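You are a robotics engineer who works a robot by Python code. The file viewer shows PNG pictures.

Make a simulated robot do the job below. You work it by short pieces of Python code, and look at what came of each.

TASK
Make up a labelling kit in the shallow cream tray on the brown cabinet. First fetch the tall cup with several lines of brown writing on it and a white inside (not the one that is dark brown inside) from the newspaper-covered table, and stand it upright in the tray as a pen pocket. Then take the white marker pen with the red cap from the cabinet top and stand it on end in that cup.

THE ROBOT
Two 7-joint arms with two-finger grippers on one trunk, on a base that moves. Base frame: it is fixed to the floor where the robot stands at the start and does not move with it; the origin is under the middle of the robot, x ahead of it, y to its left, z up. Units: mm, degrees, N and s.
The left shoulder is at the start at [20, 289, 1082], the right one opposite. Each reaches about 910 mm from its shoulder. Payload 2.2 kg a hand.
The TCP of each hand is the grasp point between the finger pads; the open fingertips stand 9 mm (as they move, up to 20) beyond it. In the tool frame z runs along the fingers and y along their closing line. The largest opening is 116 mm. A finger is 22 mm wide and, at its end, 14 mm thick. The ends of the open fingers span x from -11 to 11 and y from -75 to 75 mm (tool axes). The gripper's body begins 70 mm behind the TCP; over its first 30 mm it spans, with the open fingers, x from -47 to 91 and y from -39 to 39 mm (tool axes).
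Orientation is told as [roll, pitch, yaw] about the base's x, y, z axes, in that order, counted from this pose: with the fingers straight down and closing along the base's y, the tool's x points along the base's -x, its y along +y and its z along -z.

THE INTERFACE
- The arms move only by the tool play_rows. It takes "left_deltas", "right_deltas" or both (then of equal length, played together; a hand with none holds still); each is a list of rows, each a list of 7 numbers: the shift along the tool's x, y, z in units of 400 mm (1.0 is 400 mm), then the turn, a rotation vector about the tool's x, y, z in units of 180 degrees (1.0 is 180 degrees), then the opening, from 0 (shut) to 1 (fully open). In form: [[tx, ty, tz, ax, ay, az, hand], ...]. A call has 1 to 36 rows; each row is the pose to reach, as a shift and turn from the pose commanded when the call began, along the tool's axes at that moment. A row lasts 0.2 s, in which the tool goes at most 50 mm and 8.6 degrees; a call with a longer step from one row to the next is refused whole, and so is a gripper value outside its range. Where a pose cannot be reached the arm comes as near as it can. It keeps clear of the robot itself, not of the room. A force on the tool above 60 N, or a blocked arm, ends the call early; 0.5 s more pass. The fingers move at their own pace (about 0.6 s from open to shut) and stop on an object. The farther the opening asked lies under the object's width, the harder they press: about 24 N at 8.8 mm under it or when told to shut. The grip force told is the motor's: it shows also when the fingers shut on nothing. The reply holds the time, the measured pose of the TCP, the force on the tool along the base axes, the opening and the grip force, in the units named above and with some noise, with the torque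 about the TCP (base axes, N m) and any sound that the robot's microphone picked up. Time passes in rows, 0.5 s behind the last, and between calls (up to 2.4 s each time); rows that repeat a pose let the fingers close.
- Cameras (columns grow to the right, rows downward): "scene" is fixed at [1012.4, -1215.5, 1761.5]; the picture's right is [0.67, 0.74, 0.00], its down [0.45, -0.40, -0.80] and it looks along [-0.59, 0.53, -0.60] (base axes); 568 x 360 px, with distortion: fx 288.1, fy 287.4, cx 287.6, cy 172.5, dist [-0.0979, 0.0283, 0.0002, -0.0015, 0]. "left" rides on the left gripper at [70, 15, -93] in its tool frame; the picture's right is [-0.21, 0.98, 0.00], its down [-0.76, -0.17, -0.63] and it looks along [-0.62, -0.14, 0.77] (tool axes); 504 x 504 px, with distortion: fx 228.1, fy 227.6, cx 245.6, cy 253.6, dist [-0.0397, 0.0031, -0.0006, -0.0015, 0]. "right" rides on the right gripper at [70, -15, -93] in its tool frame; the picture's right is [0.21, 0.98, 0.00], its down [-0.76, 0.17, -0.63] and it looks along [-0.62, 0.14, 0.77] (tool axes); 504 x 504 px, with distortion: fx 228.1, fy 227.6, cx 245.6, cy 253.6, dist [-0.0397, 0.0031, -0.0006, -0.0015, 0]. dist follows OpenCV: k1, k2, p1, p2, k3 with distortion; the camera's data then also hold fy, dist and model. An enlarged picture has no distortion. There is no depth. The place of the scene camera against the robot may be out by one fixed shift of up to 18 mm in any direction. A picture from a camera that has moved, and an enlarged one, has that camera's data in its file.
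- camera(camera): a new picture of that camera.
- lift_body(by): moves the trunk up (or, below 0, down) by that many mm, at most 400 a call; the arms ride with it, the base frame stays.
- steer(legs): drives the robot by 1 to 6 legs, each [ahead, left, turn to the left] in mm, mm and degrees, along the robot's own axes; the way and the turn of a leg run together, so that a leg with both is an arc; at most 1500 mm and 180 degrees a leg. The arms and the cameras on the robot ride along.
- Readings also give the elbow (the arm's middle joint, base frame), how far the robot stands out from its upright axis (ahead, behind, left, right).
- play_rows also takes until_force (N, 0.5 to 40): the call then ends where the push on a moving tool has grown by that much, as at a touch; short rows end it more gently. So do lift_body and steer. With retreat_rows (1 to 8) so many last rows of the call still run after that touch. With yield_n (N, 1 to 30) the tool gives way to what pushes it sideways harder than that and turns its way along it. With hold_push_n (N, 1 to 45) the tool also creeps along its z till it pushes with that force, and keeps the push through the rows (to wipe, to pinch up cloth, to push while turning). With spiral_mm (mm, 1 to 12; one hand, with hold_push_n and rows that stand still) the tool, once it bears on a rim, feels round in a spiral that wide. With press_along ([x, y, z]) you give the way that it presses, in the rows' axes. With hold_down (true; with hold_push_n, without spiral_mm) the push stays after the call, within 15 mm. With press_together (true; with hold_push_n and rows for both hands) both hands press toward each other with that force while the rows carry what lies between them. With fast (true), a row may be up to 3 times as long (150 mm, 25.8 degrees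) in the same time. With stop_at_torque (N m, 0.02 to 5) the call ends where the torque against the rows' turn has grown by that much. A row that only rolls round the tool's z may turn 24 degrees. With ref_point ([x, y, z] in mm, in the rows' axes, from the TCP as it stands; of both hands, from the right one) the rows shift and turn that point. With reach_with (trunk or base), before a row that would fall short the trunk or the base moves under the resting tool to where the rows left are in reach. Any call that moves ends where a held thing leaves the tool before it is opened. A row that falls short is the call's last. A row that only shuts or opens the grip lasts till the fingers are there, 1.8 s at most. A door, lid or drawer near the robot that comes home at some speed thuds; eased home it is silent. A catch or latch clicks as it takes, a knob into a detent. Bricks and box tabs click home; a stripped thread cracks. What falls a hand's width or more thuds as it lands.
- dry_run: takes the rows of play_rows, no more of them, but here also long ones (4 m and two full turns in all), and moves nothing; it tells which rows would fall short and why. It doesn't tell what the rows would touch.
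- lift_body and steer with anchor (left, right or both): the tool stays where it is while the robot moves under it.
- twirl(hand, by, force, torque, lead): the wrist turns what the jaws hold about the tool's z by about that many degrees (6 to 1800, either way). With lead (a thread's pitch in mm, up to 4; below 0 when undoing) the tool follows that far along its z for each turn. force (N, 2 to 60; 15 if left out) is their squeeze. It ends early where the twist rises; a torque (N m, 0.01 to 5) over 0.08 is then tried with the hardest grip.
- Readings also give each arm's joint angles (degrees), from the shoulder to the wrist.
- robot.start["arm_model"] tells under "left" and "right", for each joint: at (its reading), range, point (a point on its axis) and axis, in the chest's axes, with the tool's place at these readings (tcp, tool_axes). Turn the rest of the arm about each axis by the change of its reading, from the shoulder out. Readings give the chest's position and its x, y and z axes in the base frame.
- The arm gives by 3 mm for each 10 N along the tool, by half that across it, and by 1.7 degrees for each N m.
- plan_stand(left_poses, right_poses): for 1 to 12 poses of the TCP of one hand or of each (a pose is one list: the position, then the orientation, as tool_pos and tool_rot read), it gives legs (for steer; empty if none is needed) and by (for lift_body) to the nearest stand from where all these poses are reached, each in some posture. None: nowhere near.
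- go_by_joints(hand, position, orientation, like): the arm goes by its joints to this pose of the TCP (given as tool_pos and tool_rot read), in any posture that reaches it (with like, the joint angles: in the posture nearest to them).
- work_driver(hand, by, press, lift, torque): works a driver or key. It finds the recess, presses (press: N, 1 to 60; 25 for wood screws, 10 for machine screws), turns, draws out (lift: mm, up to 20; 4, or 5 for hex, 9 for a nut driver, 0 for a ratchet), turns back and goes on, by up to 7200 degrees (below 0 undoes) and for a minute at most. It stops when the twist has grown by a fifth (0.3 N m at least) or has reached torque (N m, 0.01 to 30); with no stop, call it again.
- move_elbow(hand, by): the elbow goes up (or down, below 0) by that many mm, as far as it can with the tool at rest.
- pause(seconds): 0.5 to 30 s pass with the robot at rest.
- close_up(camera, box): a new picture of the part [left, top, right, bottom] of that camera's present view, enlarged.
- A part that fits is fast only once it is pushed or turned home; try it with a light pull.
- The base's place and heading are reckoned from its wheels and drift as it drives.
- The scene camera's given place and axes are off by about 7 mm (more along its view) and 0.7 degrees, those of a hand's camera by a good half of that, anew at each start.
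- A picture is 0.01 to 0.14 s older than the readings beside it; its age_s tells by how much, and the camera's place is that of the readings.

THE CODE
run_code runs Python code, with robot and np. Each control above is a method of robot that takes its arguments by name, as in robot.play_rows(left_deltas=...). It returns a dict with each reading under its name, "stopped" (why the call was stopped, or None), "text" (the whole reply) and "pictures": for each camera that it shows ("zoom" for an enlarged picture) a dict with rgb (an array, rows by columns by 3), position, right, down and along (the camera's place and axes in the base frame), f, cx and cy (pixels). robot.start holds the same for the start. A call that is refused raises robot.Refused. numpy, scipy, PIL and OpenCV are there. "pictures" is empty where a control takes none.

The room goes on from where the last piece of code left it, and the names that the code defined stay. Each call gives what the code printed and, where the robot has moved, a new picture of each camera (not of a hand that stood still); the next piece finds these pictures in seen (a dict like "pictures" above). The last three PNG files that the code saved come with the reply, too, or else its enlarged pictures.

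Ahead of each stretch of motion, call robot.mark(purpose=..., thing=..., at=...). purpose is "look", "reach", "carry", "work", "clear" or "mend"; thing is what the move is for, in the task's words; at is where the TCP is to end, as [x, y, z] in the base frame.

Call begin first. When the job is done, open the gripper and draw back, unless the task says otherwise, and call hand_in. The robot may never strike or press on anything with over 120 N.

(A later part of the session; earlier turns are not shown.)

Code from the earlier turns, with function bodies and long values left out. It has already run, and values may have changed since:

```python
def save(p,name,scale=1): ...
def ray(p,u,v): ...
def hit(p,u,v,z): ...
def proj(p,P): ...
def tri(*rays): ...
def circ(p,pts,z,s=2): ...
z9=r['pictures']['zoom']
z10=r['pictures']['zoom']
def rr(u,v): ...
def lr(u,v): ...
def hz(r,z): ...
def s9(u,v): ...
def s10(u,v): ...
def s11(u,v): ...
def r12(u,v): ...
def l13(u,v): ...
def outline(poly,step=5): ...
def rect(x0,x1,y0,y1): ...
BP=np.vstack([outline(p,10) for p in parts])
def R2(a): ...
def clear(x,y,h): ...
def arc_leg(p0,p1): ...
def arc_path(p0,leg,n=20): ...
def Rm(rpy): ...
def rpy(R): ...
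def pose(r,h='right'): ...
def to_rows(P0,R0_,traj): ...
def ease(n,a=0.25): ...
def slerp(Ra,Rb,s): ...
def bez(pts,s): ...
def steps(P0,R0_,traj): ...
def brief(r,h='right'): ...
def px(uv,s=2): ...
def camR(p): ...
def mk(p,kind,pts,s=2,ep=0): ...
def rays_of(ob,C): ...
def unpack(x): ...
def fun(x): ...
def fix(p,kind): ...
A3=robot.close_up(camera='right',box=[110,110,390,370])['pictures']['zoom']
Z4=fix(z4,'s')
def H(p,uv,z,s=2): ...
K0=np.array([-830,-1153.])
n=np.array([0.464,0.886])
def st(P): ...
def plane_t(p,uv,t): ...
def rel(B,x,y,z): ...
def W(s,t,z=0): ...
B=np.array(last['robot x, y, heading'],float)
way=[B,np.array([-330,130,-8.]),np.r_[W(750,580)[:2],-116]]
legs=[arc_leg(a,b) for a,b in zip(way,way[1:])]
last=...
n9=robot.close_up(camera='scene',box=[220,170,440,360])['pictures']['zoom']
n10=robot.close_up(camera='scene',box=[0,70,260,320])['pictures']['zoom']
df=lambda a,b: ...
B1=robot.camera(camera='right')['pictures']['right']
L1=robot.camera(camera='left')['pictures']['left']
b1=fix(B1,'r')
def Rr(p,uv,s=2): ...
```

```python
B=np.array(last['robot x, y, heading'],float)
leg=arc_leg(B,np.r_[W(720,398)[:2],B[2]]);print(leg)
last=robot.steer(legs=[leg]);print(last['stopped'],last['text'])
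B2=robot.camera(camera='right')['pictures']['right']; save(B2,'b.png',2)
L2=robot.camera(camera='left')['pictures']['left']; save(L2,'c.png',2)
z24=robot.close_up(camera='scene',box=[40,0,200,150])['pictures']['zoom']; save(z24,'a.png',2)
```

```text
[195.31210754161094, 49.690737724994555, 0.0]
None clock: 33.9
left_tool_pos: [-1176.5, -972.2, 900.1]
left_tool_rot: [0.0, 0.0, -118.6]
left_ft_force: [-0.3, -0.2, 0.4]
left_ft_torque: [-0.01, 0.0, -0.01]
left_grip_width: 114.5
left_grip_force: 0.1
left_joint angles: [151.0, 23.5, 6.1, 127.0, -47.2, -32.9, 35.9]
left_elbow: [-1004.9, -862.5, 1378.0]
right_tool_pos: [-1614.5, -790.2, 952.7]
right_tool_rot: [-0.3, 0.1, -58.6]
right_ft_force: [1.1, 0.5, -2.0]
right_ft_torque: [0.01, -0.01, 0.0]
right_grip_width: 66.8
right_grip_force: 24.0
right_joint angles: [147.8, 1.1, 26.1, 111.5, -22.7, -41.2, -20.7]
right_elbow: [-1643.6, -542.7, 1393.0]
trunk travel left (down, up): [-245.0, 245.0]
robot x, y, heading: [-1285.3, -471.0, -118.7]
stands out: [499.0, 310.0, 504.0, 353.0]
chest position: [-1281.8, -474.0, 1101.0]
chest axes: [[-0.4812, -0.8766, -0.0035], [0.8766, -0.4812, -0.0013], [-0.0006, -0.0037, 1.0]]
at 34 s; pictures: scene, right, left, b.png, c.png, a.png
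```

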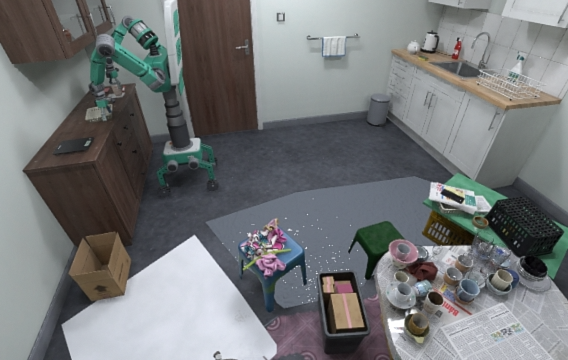

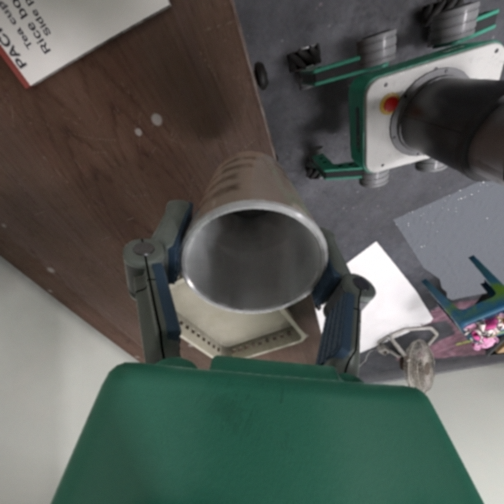

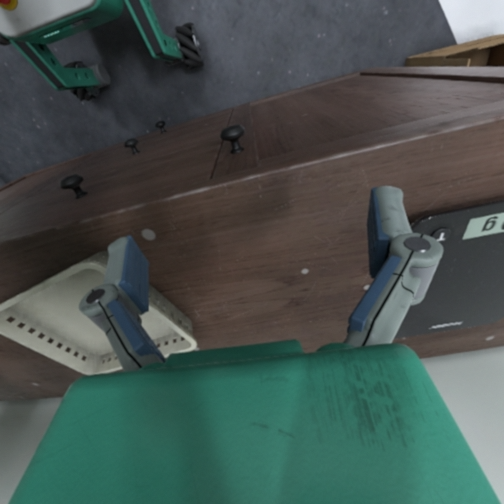

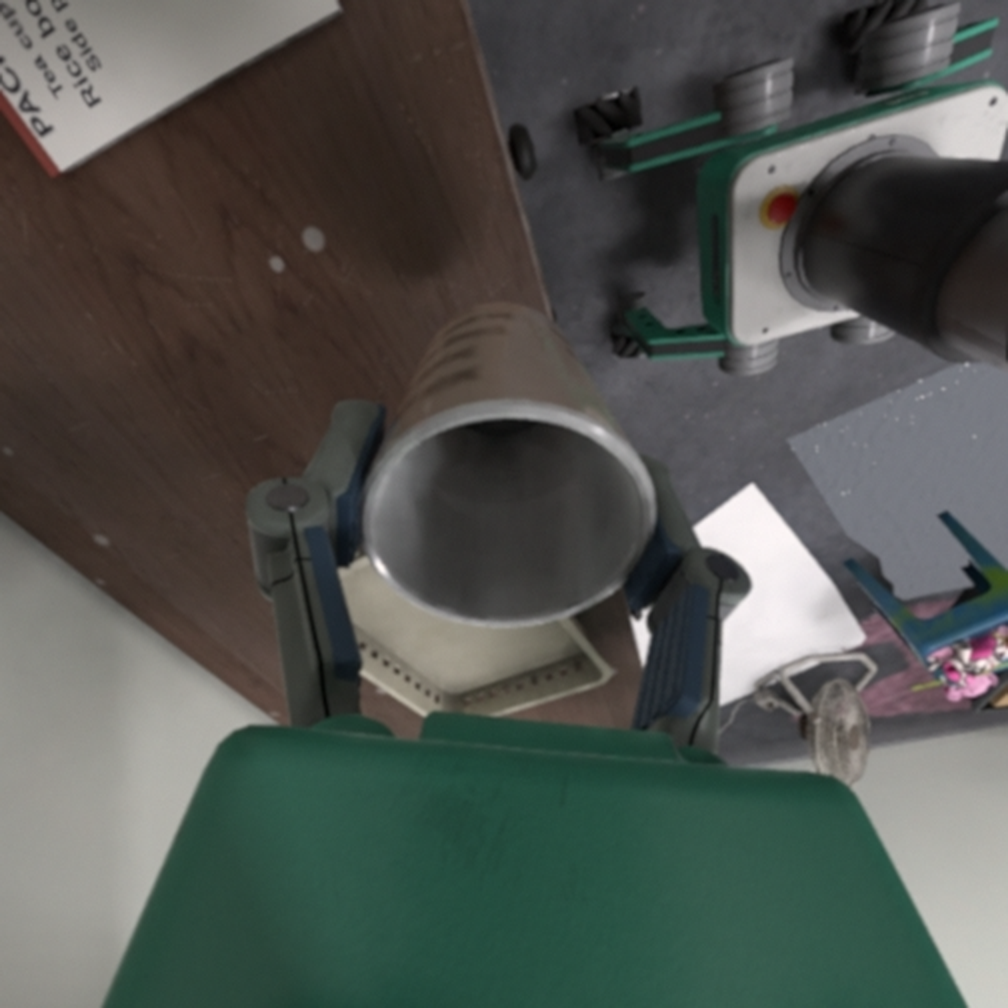

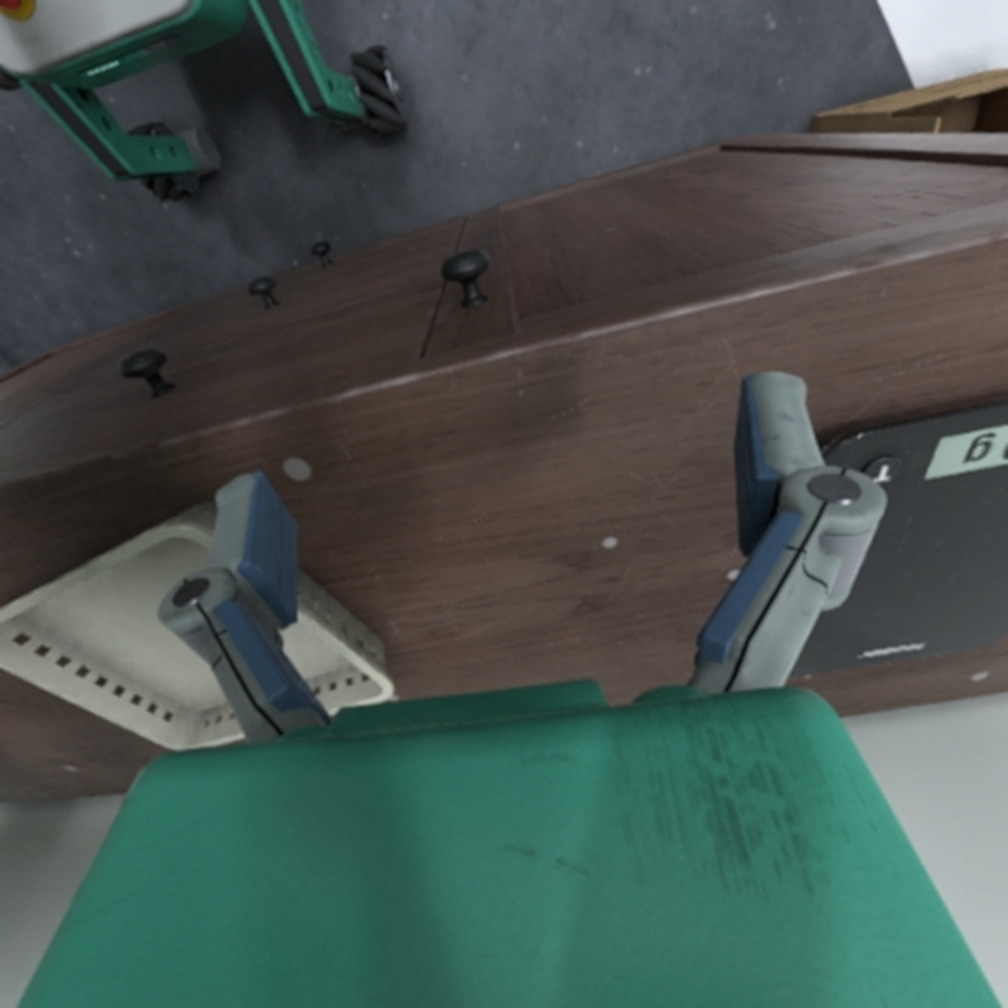

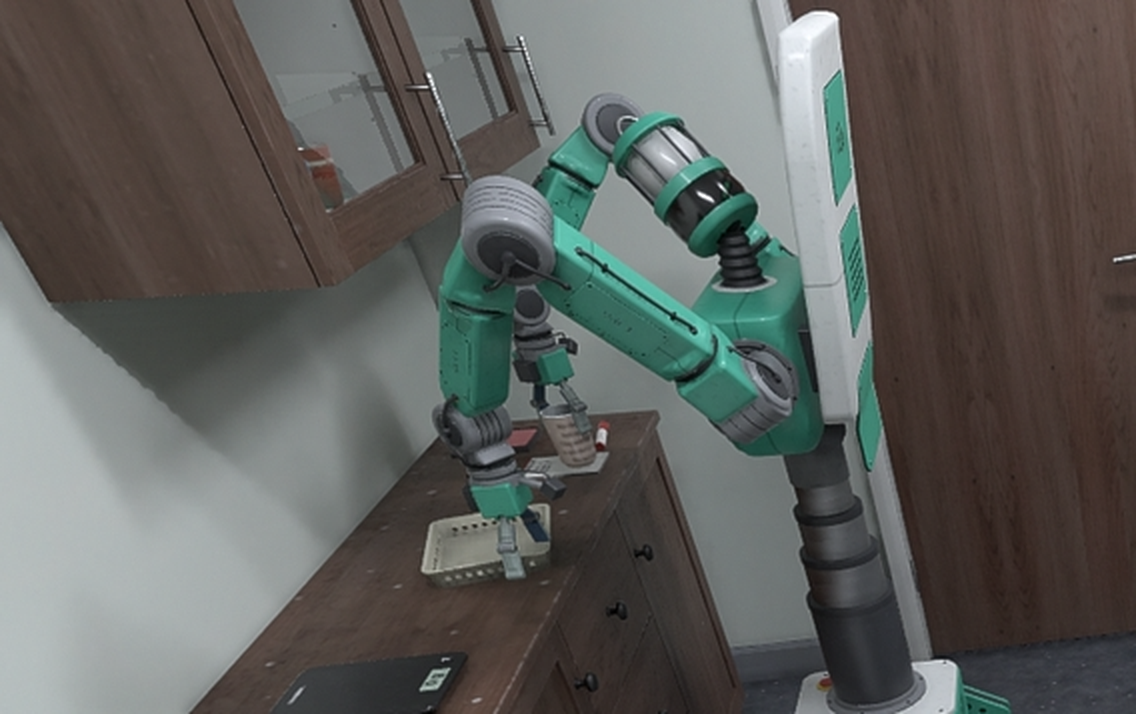

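```python
b2=fix(B2,'r')
for nm,ra in [('dotA',[Rr(b1,(83,433)),Rr(b2,(313,239))]),('dotA2',[Rr(b1,(61,447)),Rr(b2,(277,264))]),('dotC',[Rr(L1,(477,664)),Rr(L2,(297,469))]),('pad',[Rr(b1,(53,304)),Rr(b2,(341,11))]),('trayFL',[Rr(b1,(421,735)),Rr(b2,(612,675)),Rr(L2,(178,524))]),('trayBR',[Rr(b1,(120,678)),Rr(L2,(178,751))])]:
    P,er=tri(*ra);print(nm,st(P),er)
for z in (835,845):
    print(z,'FL',st(H(b2,(612,675),z)),st(H(L2,(178,524),z)),'BL',st(H(L2,(395,692),z)),'BR',st(H(L2,(178,751),z)),st(H(b1,(120,678),z)),'FR',st(H(b1,(240,615),z)))
A4=robot.close_up(camera='right',box=[110,110,390,370])['pictures']['zoom']
save({'rgb':np.hstack([A3['rgb'],A4['rgb']])},'a.png',1.6)
P0,Rc=pose(last);hd=last['robot x, y, heading'][2]
Pt=W(655,-135,915)
traj=[(bez([P0,W(740,-95,975),W(655,-135,975),Pt],s),slerp(Rc,Rm([0,0,hd]),s),0.48) for s in ease(10)]
print(steps(P0,Rc,traj))
print(robot.dry_run(right_deltas=to_rows(P0,Rc,traj+[(Pt-[0,0,35],traj[-1][1],.48)]))['text'])
```

```text
dotA [ 929.4 -111.3  796.5] [0.7, 0.7]
dotA2 [ 926.1 -134.5  796.5] [0.4, 0.4]
dotC [504.7 -40.6 794.7] [1.4, 1.4]
pad [994.8 -58.2 798.9] [0.4, 0.4]
trayFL [554.5 -36.8 831.9] [2.0, 1.6, 0.6]
trayBR [ 730.1 -262.2  830. ] [1.1, 1.1]
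835 FL [562.4 -35.5 835. ] [550.1 -34.4 835. ] BL [ 506.1 -200.8  835. ] BR [ 721.2 -254.5  835. ] [ 737.  -249.5  835. ] FR [778.6 -84.8 835. ]
845 FL [579.9 -34.7 845. ] [539.1 -28.  845. ] BL [ 497.8 -183.8  845. ] BR [ 699.3 -234.1  845. ] [ 748.3 -229.3  845. ] FR [788.  -72.3 845. ]
(np.float64(42.6), np.float64(7.3))
every row is in reach
at 34 s; pictures: scene, a.png
```

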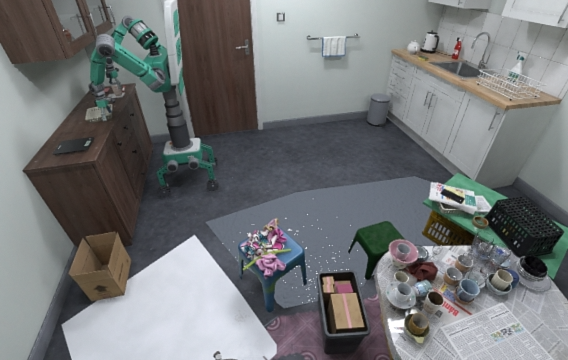

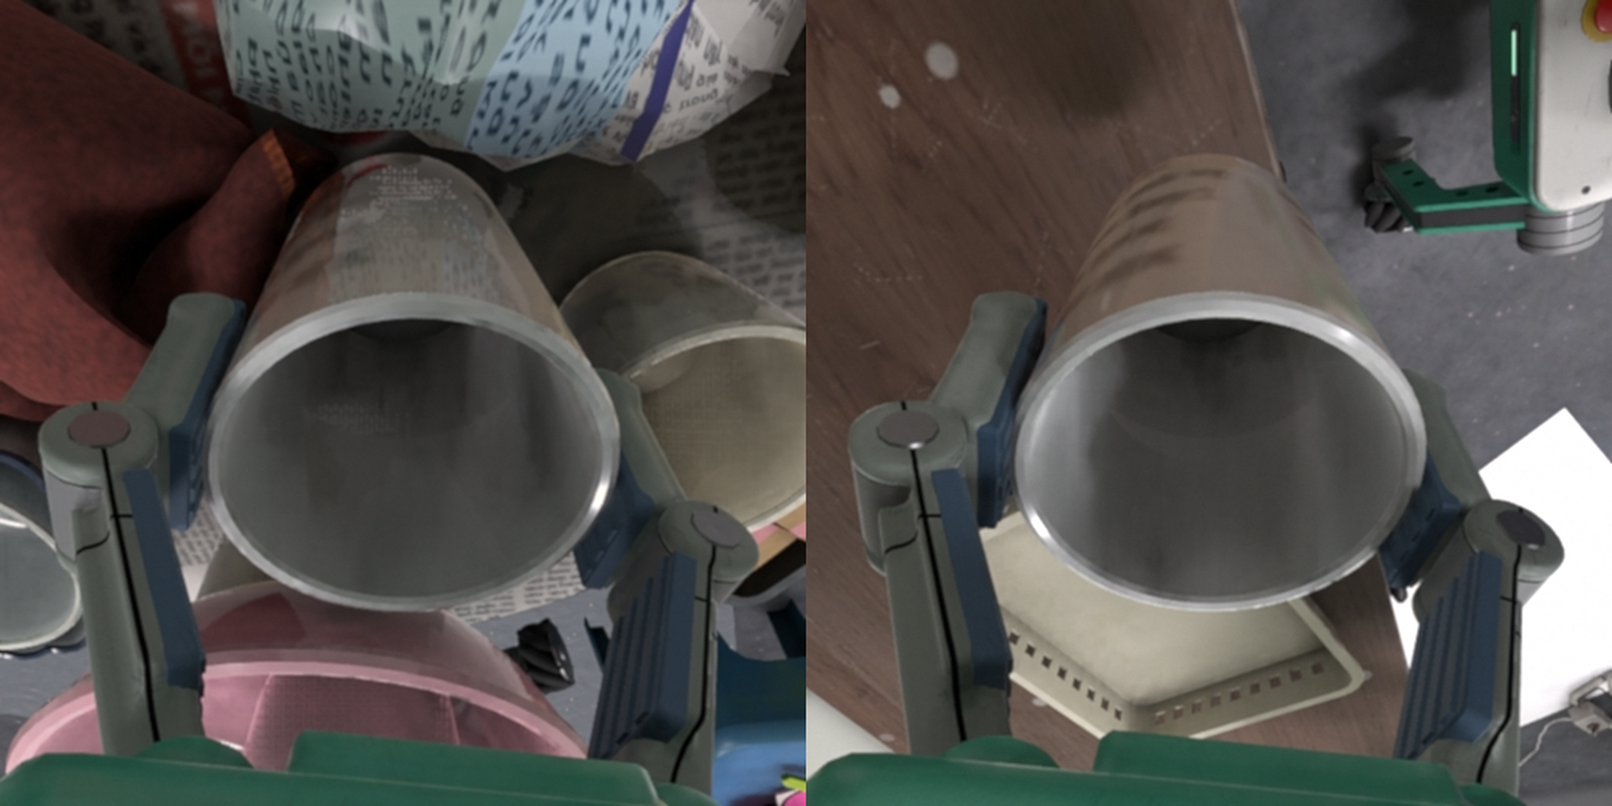

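```python
Pt=W(650,-143,896);Rt=Rm([0,0,hd])
robot.mark(purpose='carry',thing='tall cup, upright into the shallow cream tray',at=list(map(float,W(650,-143,881))))
traj=[(bez([P0,W(740,-100,958),W(650,-143,965),Pt],s),slerp(Rc,Rt,s),0.48) for s in ease(11,.35)]
print(steps(P0,Rc,traj))
last=robot.play_rows(right_deltas=to_rows(P0,Rc,traj));brief(last)
L3=robot.camera(camera='left')['pictures']['left']
if not last['stopped']:
    last=robot.play_rows(right_deltas=[[0,0,d/400,0,0,0,0.48] for d in (4,8,11,13.5,16,18,20,22,24,26,28)],until_force=3.0);brief(last)
B3=robot.camera(camera='right')['pictures']['right']; save(B3,'b.png',2)
L4=robot.close_up(camera='left',box=[0,220,220,440])['pictures']['zoom']; save(L4,'c.png',2)
z25=robot.close_up(camera='scene',box=[70,70,140,130])['pictures']['zoom']; save(z25,'a.png',2)
```

```text
(np.float64(40.9), np.float64(7.3))
stopped None
clock: 38.4
right_tool_pos: [-1472.9, -979.3, 897.3]
right_tool_rot: [0.0, 0.0, -118.6]
right_ft_force: [0.2, -0.3, -2.2]
right_ft_torque: [-0.01, 0.01, -0.05]
right_grip_width: 66.8
right_grip_force: 24.2
right_joint angles: [110.2, -10.6, 57.4, 63.4, -54.0, -69.4, 61.3]
right_elbow: [-1626.4, -687.4, 1207.5]
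right joints allow a turn about the tool's z of: [120.0, -240.0]
trunk travel left (down, up): [-245.0, 245.0]
robot x, y, heading: [-1285.4, -471.0, -118.7]
stands out: [590.0, 310.0, 505.0, 353.0]
chest position: [-1281.5, -474.3, 1100.3]
stopped stopped in row 5 (right hand): the force on the tool changed by as much as was asked; the commanded pose now lies on the row's line, as far along as the tool got
clock: 39.9
right_tool_pos: [-1473.2, -977.1, 886.4]
right_tool_rot: [0.0, 0.0, -118.6]
right_ft_force: [0.7, -0.4, -1.2]
right_ft_torque: [-0.02, -0.02, -0.01]
right_grip_width: 66.8
right_grip_force: 23.7
right_joint angles: [109.5, -10.8, 56.6, 63.7, -54.1, -68.3, 61.5]
right_elbow: [-1627.3, -688.1, 1200.2]
right joints allow a turn about the tool's z of: [120.0, -240.0]
trunk travel left (down, up): [-245.0, 245.0]
robot x, y, heading: [-1285.4, -471.0, -118.7]
stands out: [589.0, 310.0, 505.0, 353.0]
chest position: [-1281.5, -474.1, 1100.3]
stopped in row 5 (right hand): the force on the tool changed by as much as was asked; the commanded pose now lies on the row's line, as far along as the tool got
at 40 s; pictures: scene, right, b.png, c.png, a.png
```

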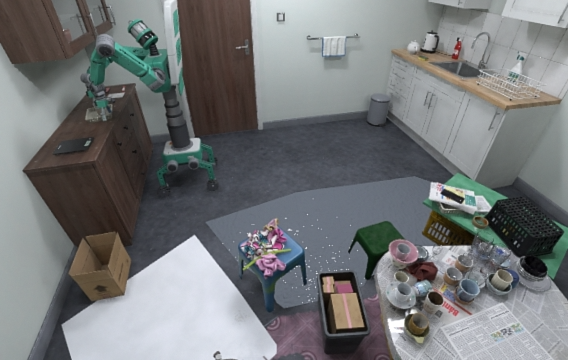

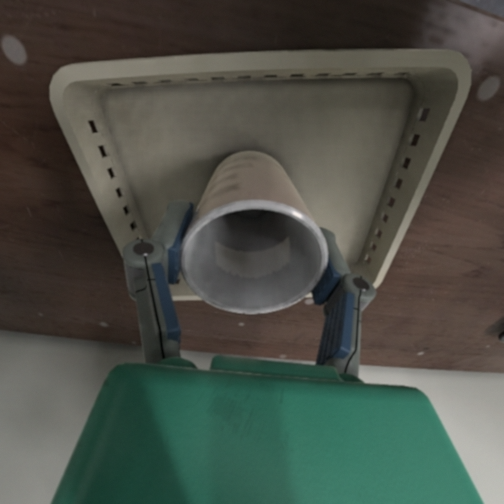

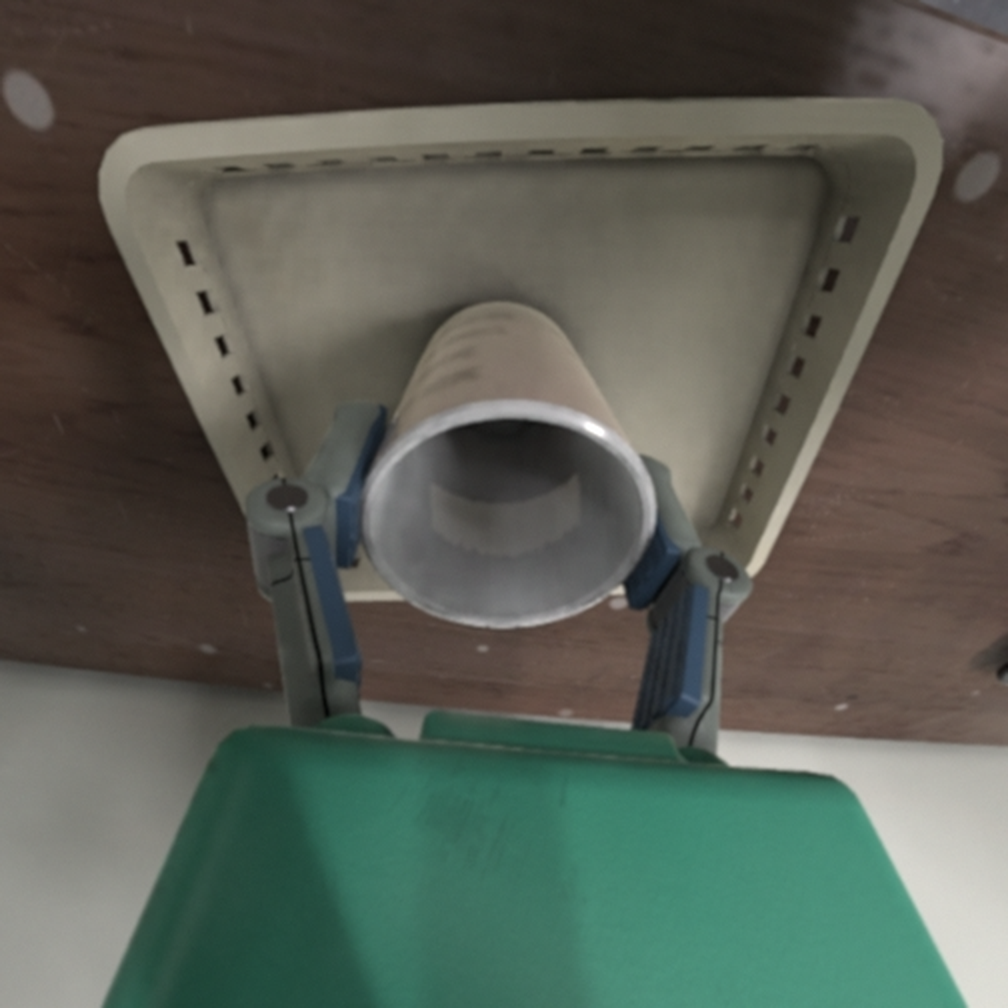

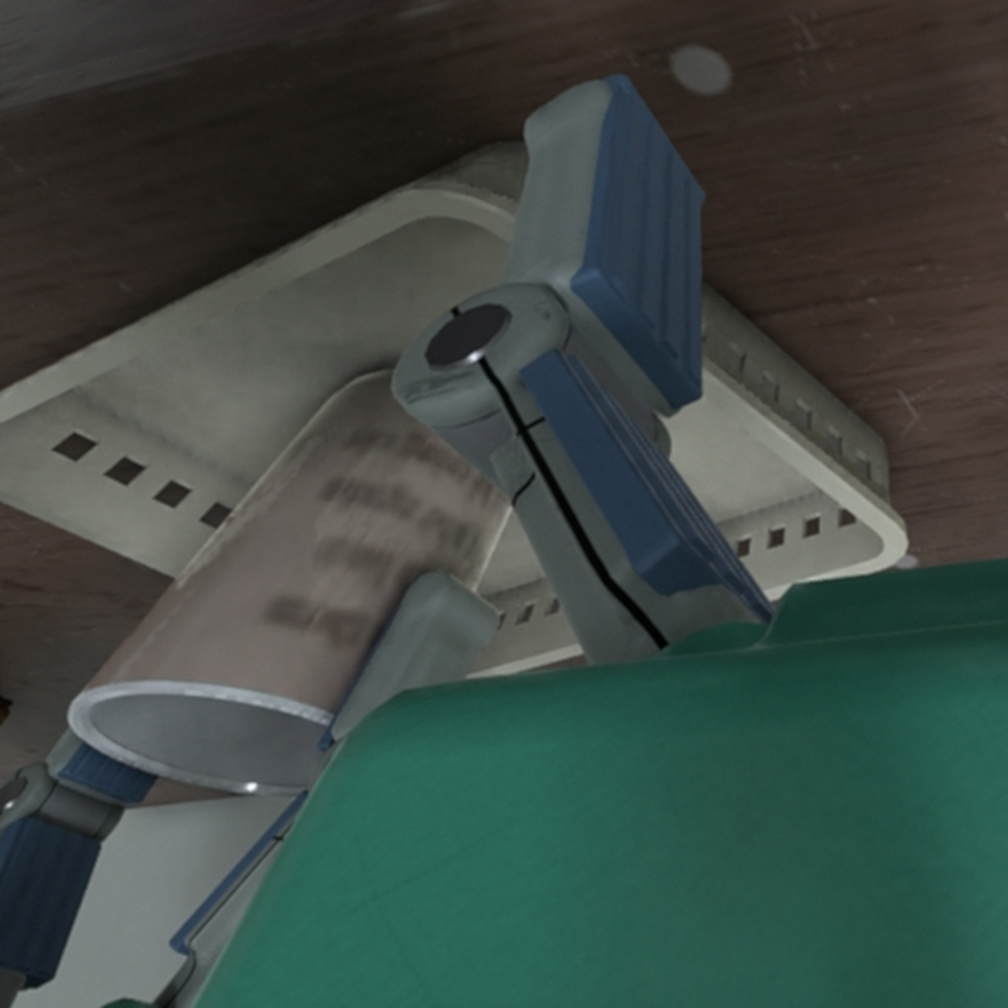

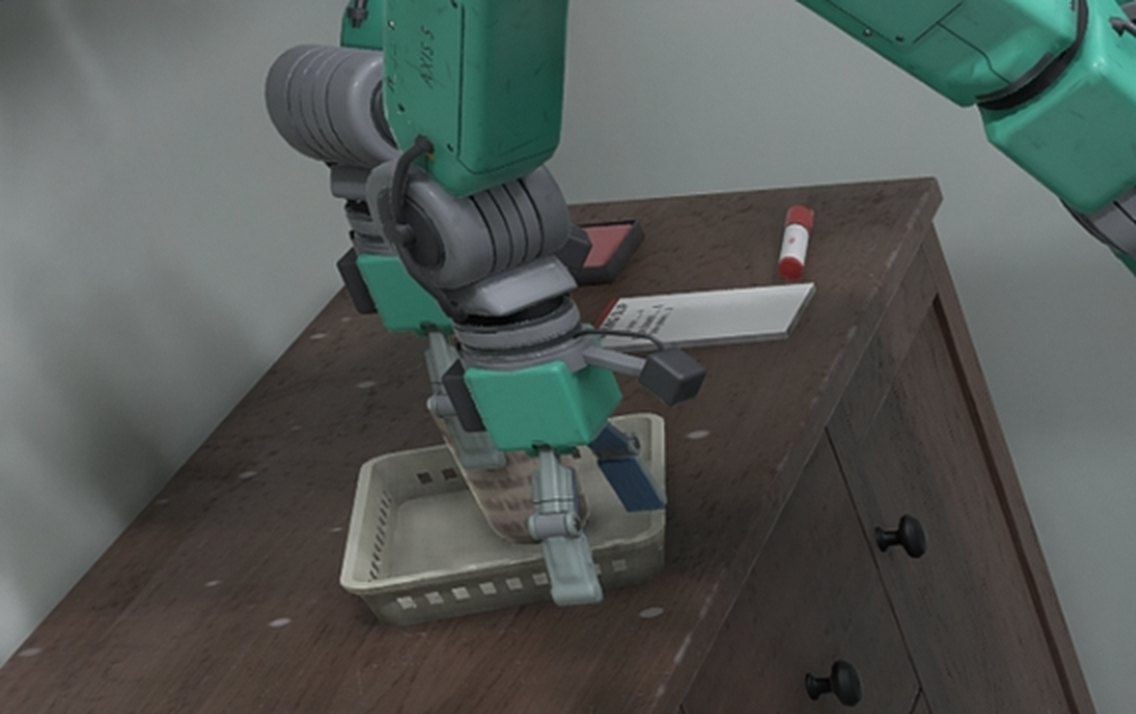

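```python
P0,Rc=pose(last);CUP=P0.copy();print(st(CUP))
def Rgrasp(a,al):
    a=np.r_[a[:2],0]/np.linalg.norm(a[:2]);al=np.radians(al);Z=np.array([0,0,1.])
    z=a*np.sin(al)-Z*np.cos(al);x=a*np.cos(al)+Z*np.sin(al);return np.array([x,np.cross(z,x),z]).T
a_m=W(1122,-76)-W(1255,-96);Rk=Rgrasp(a_m,40);Pk=W(1232,-92,890)
tr_a=[(P0,Rc,0.82),(P0,Rc,0.82)]+[(P0+[0,0,d],Rc,0.82) for d in (10,28,50)]
Pa=tr_a[-1][0]
tr_b=[(bez([Pa,Pa+[0,0,70],W(1200,-90,990),Pk],s),slerp(Rc,Rk,s),0.82-0.32*s) for s in ease(20,.2)]
print(steps(P0,Rc,tr_a+tr_b))
d=robot.dry_run(right_deltas=to_rows(P0,Rc,tr_a+tr_b+[(Pk-[0,0,70],Rk,.5)]));print(d['text'])
if 'every row is in reach' in d['text'] and steps(P0,Rc,tr_a+tr_b)[0]<50:
    robot.mark(purpose='clear',thing='tall cup in the tray',at=list(map(float,Pa)))
    last=robot.play_rows(right_deltas=to_rows(P0,Rc,tr_a));brief(last)
    B4=last['pictures'].get('right') or robot.camera(camera='right')['pictures']['right']
    if not last['stopped']:
        robot.mark(purpose='reach',thing='white marker pen with the red cap',at=list(map(float,Pk-[0,0,65])))
        last=robot.play_rows(right_deltas=to_rows(Pa,Rc,tr_b));brief(last)
    save(B4,'a.png',2)
    M1=robot.camera(camera='right')['pictures']['right']; save(M1,'b.png',2)
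    z26=robot.close_up(camera='scene',box=[60,10,190,130])['pictures']['zoom']; save(z26,'c.png',2)
```

```text
[ 651.5 -142.6  886.4]
(np.float64(49.8), np.float64(5.2))
every row is in reach
stopped None
clock: 41.8
right_tool_pos: [-1472.2, -975.6, 936.7]
right_tool_rot: [-0.1, 0.1, -118.6]
right_ft_force: [0.1, -1.2, 0.8]
right_ft_torque: [0.02, -0.02, -0.03]
right_grip_width: 94.0
right_grip_force: 0.1
right_joint angles: [114.2, -10.2, 58.3, 63.7, -50.9, -72.1, 60.4]
right_elbow: [-1624.0, -680.1, 1230.8]
right joints allow a turn about the tool's z of: [120.0, -240.0]
trunk travel left (down, up): [-245.0, 245.0]
robot x, y, heading: [-1285.4, -471.0, -118.7]
stands out: [588.0, 310.0, 505.0, 353.0]
chest position: [-1281.4, -474.1, 1100.3]
stopped None
clock: 46.9
right_tool_pos: [-1961.8, -661.8, 889.1]
right_tool_rot: [0.1, 40.0, 160.7]
right_ft_force: [0.2, -0.1, -0.3]
right_ft_torque: [0.03, -0.02, 0.07]
right_grip_width: 56.8
right_grip_force: 0.1
right_joint angles: [114.9, 63.6, 42.3, 71.9, -30.9, -80.4, 70.3]
right_elbow: [-1907.0, -350.6, 1153.3]
right joints allow a turn about the tool's z of: [150.0, -250.0]
trunk travel left (down, up): [-245.0, 245.0]
robot x, y, heading: [-1285.4, -471.0, -118.7]
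stands out: [567.0, 309.0, 501.0, 698.0]
chest position: [-1286.2, -473.1, 1100.6]
at 47 s; pictures: scene, right, a.png, b.png, c.png
```

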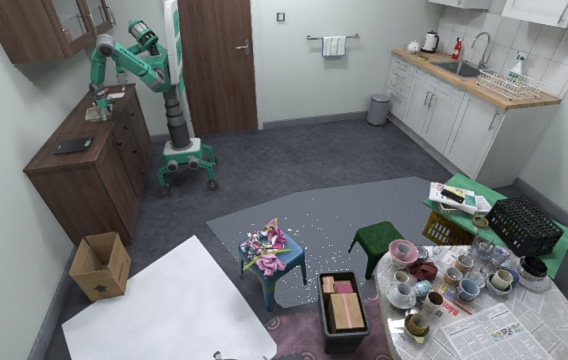

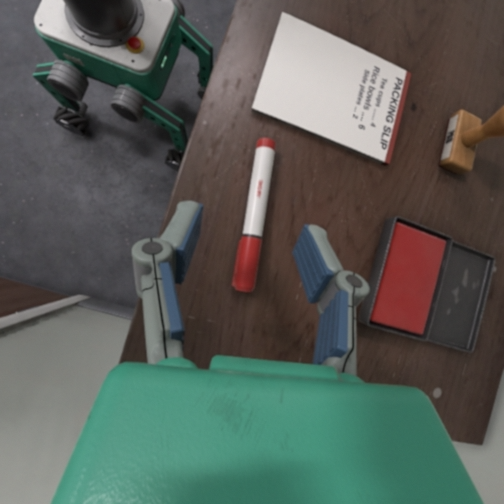

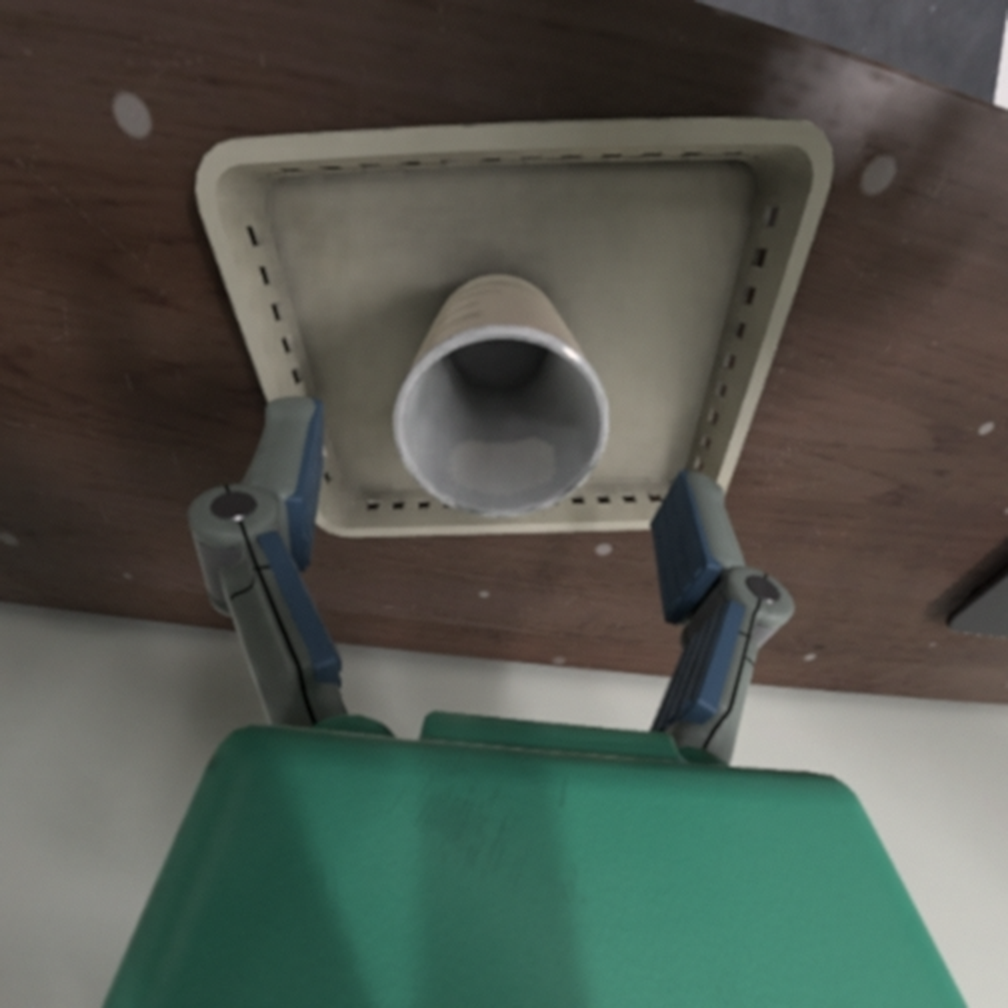

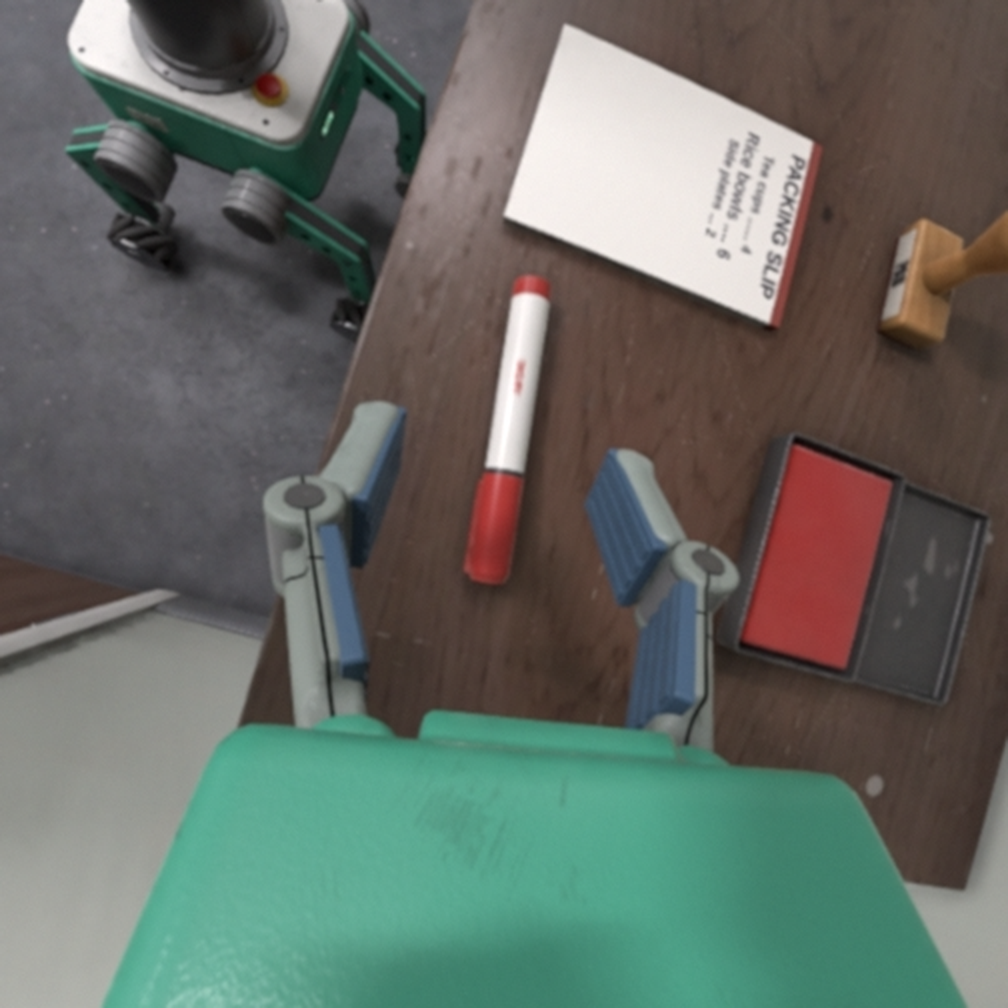

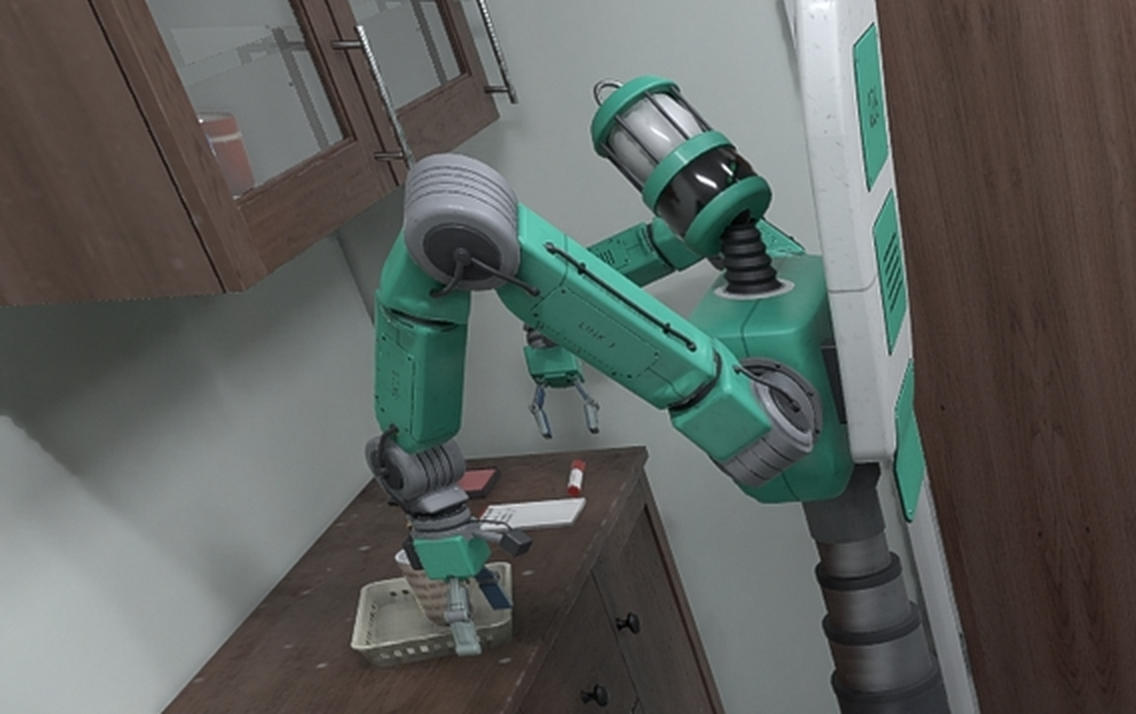

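```python
m1=fix(M1,'r');b4=fix(B4,'r')
print('pad corners',[(st(P),er) for P,er in [tri(Rr(m1,(566,24)),Rr(b2,(341,11))),tri(Rr(m1,(812,141)),Rr(b2,(62,172)))]])
print('dots',[(st(P),er) for P,er in [tri(Rr(b4,(131,114)),Rr(fix(B3,'r'),(27,99))),tri(Rr(b4,(878,175)),Rr(fix(B3,'r'),(977,177))),tri(Rr(b4,(131,114)),Rr(b1,(237,549))),tri(Rr(b4,(878,175)),Rr(L2,(297,469)))]])
for z in (806,811):
    T_=H(m1,(532,277),z);C_=H(m1,(487,583),z);J_=H(m1,(504,471),z)
    print(z,st(T_),st(J_),st(C_),np.linalg.norm(T_-C_),np.linalg.norm(J_-C_),'dia',np.linalg.norm(H(m1,(496,385),z)-H(m1,(537,391),z)))
print('cup rim',[circ(b4,[(500,326),(440,345),(400,390),(394,425),(420,482),(500,516),(570,492),(609,420),(590,365),(550,335)],z) for z in (898,901,904)],CUP)
M1z=robot.close_up(camera='right',box=[165,125,345,305])['pictures']['zoom']; save(M1z,'b.png',2)
z27=robot.close_up(camera='scene',box=[110,68,140,98])['pictures']['zoom']; save(z27,'c.png',2)
```

```text
pad corners [(array([993.6, -60.6, 803.7]), [3.1, 3.1]), (array([ 992.6, -202.8,  804. ]), [2.1, 2.1])]
dots [(array([810.1, -82.2, 799.2]), [0.3, 0.3]), (array([500.2, -39.6, 793.9]), [0.3, 0.3]), (array([811.3, -81.9, 797. ]), [0.3, 0.3]), (array([503.7, -39.6, 798.5]), [0.3, 0.3])]
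806 [1122.6  -84.9  806. ] [1211.9  -99.2  806. ] [1262.2 -106.9  806. ] 141.27458176754416 50.819148378981744 dia 18.998557839962032
811 [1125.5  -84.6  811. ] [1212.6  -98.5  811. ] [1261.6 -106.   811. ] 137.77484276731357 49.56022583739478 dia 18.52791412621849
cup rim [(array([-1471.2,  -977. ,    35.5]), 0.3), (array([-1470.8,  -975.4,    34.7]), 0.3), (array([-1470.4,  -973.7,    33.9]), 0.3)] [-1473.2  -977.1   886.4]
at 47 s; pictures: b.png, c.png
```

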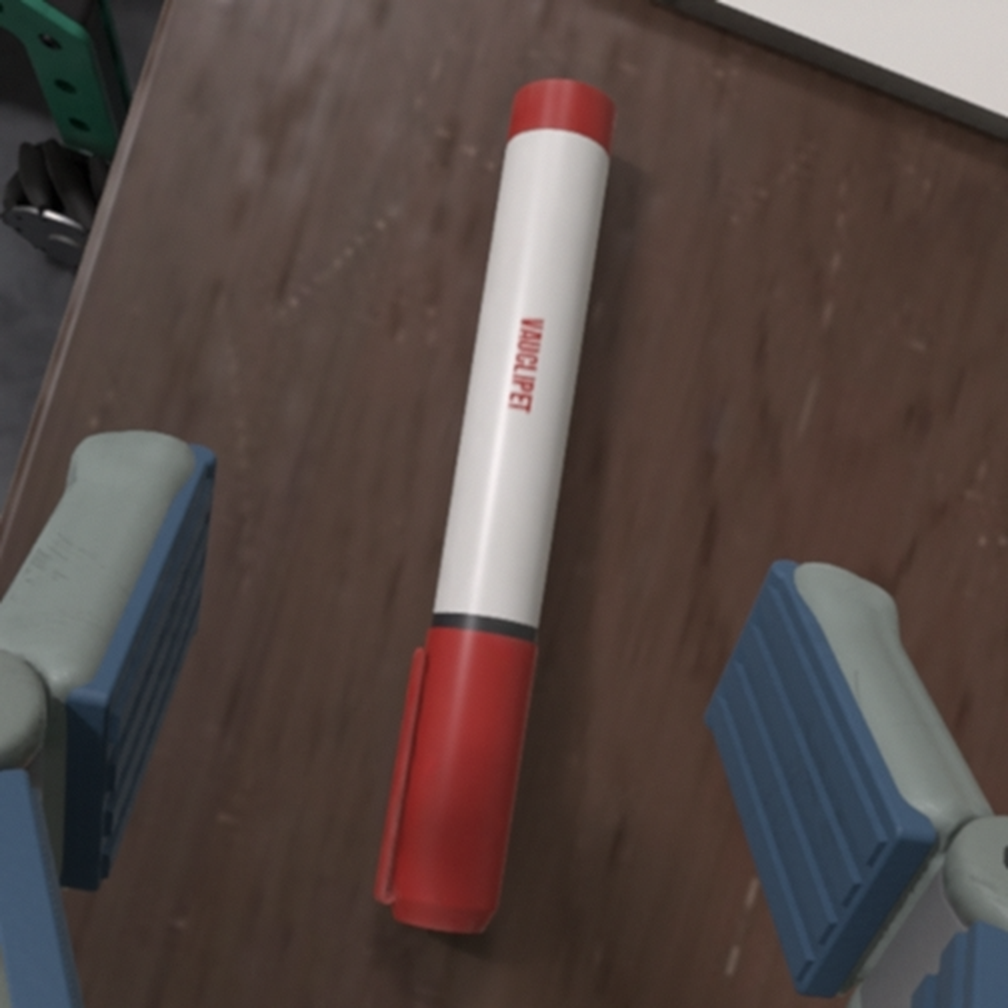

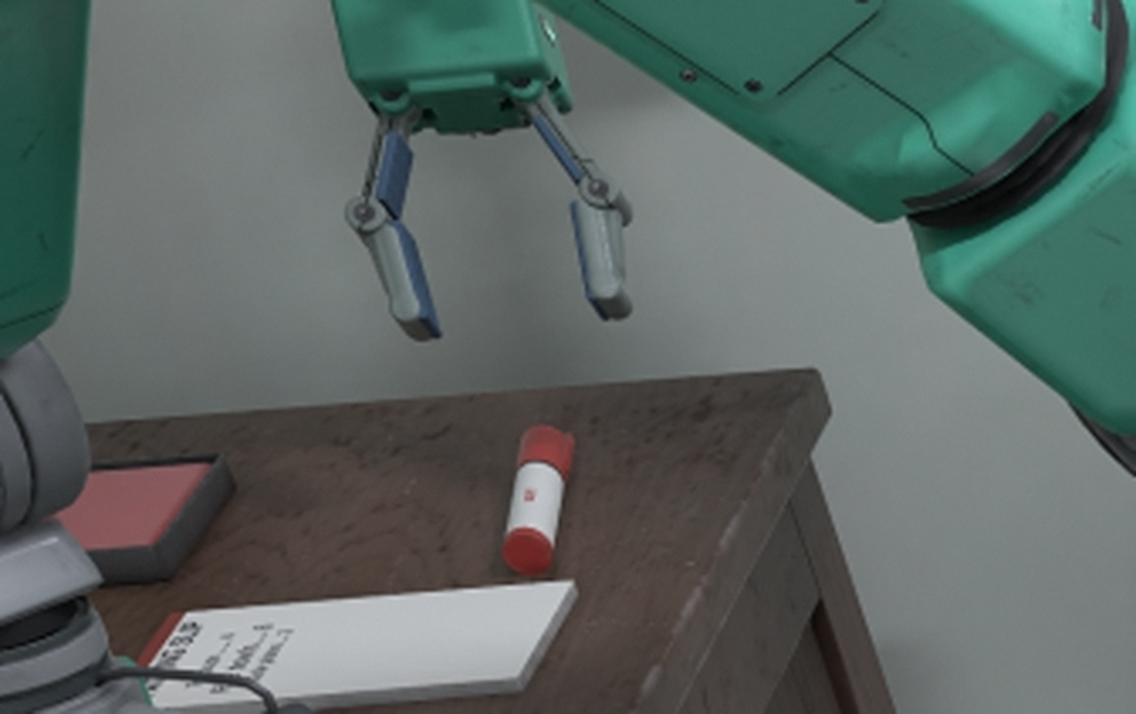

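```python
P0,Rc=pose(last)
mz=fix(M1z,'r')
def axis_pts(p,prs,z): return [(H(p,u,z)+H(p,v,z))/2 for u,v in prs]
q1,q2=axis_pts(mz,[((505,145),(610,158)),((433,612),(539,627))],809.5)
a_m=(q1-q2)/np.linalg.norm(q1-q2);Rk=Rgrasp(a_m,40)
capend=H(mz,(442,934),816);tail=H(mz,(565,78),819)
Ce=q2+a_m*((capend-q2)@a_m);Tl=q2+a_m*((tail-q2)@a_m);print(st(Ce),st(Tl),np.linalg.norm(Ce-Tl),rpy(Rk))
Gm=Ce+a_m*19+np.r_[n,0]*0.8;Gm[2]=824;print(st(Gm))
robot.mark(purpose='reach',thing='white marker pen with the red cap',at=list(map(float,Gm)))
Pp=Gm+[0,0,14]
traj=[(bez([P0,Pp+[0,0,22],Pp],s),slerp(Rc,Rk,s),0.5-0.15*s) for s in ease(4,.4)]
last=robot.play_rows(right_deltas=to_rows(P0,Rc,traj));brief(last)
M2=robot.camera(camera='right')['pictures']['right']; save(M2,'a.png',2)
M2z=robot.close_up(camera='right',box=[135,75,365,305])['pictures']['zoom']; save(M2z,'b.png',2)
z28=robot.close_up(camera='scene',box=[110,73,140,103])['pictures']['zoom']; save(z28,'c.png',2)
```

```text
[1261.4 -106.6  809.5] [1129.   -86.5  809.5] 133.8791452095832 [  0.  40. 161.]
[1242.6 -102.9  824. ]
stopped None
clock: 48.3
right_tool_pos: [-1978.0, -667.9, 838.5]
right_tool_rot: [-0.2, 40.4, 160.9]
right_ft_force: [-0.5, 0.0, -1.0]
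right_ft_torque: [0.01, -0.01, 0.05]
right_grip_width: 38.8
right_grip_force: 0.1
right_joint angles: [105.6, 59.2, 42.6, 63.1, -26.2, -79.6, 62.4]
right_elbow: [-1904.7, -383.9, 1132.6]
right joints allow a turn about the tool's z of: [150.0, -240.0]
trunk travel left (down, up): [-245.0, 245.0]
robot x, y, heading: [-1285.4, -471.0, -118.7]
stands out: [586.0, 309.0, 501.0, 709.0]
chest position: [-1286.3, -473.1, 1100.6]
at 48 s; pictures: scene, right, a.png, b.png, c.png
```

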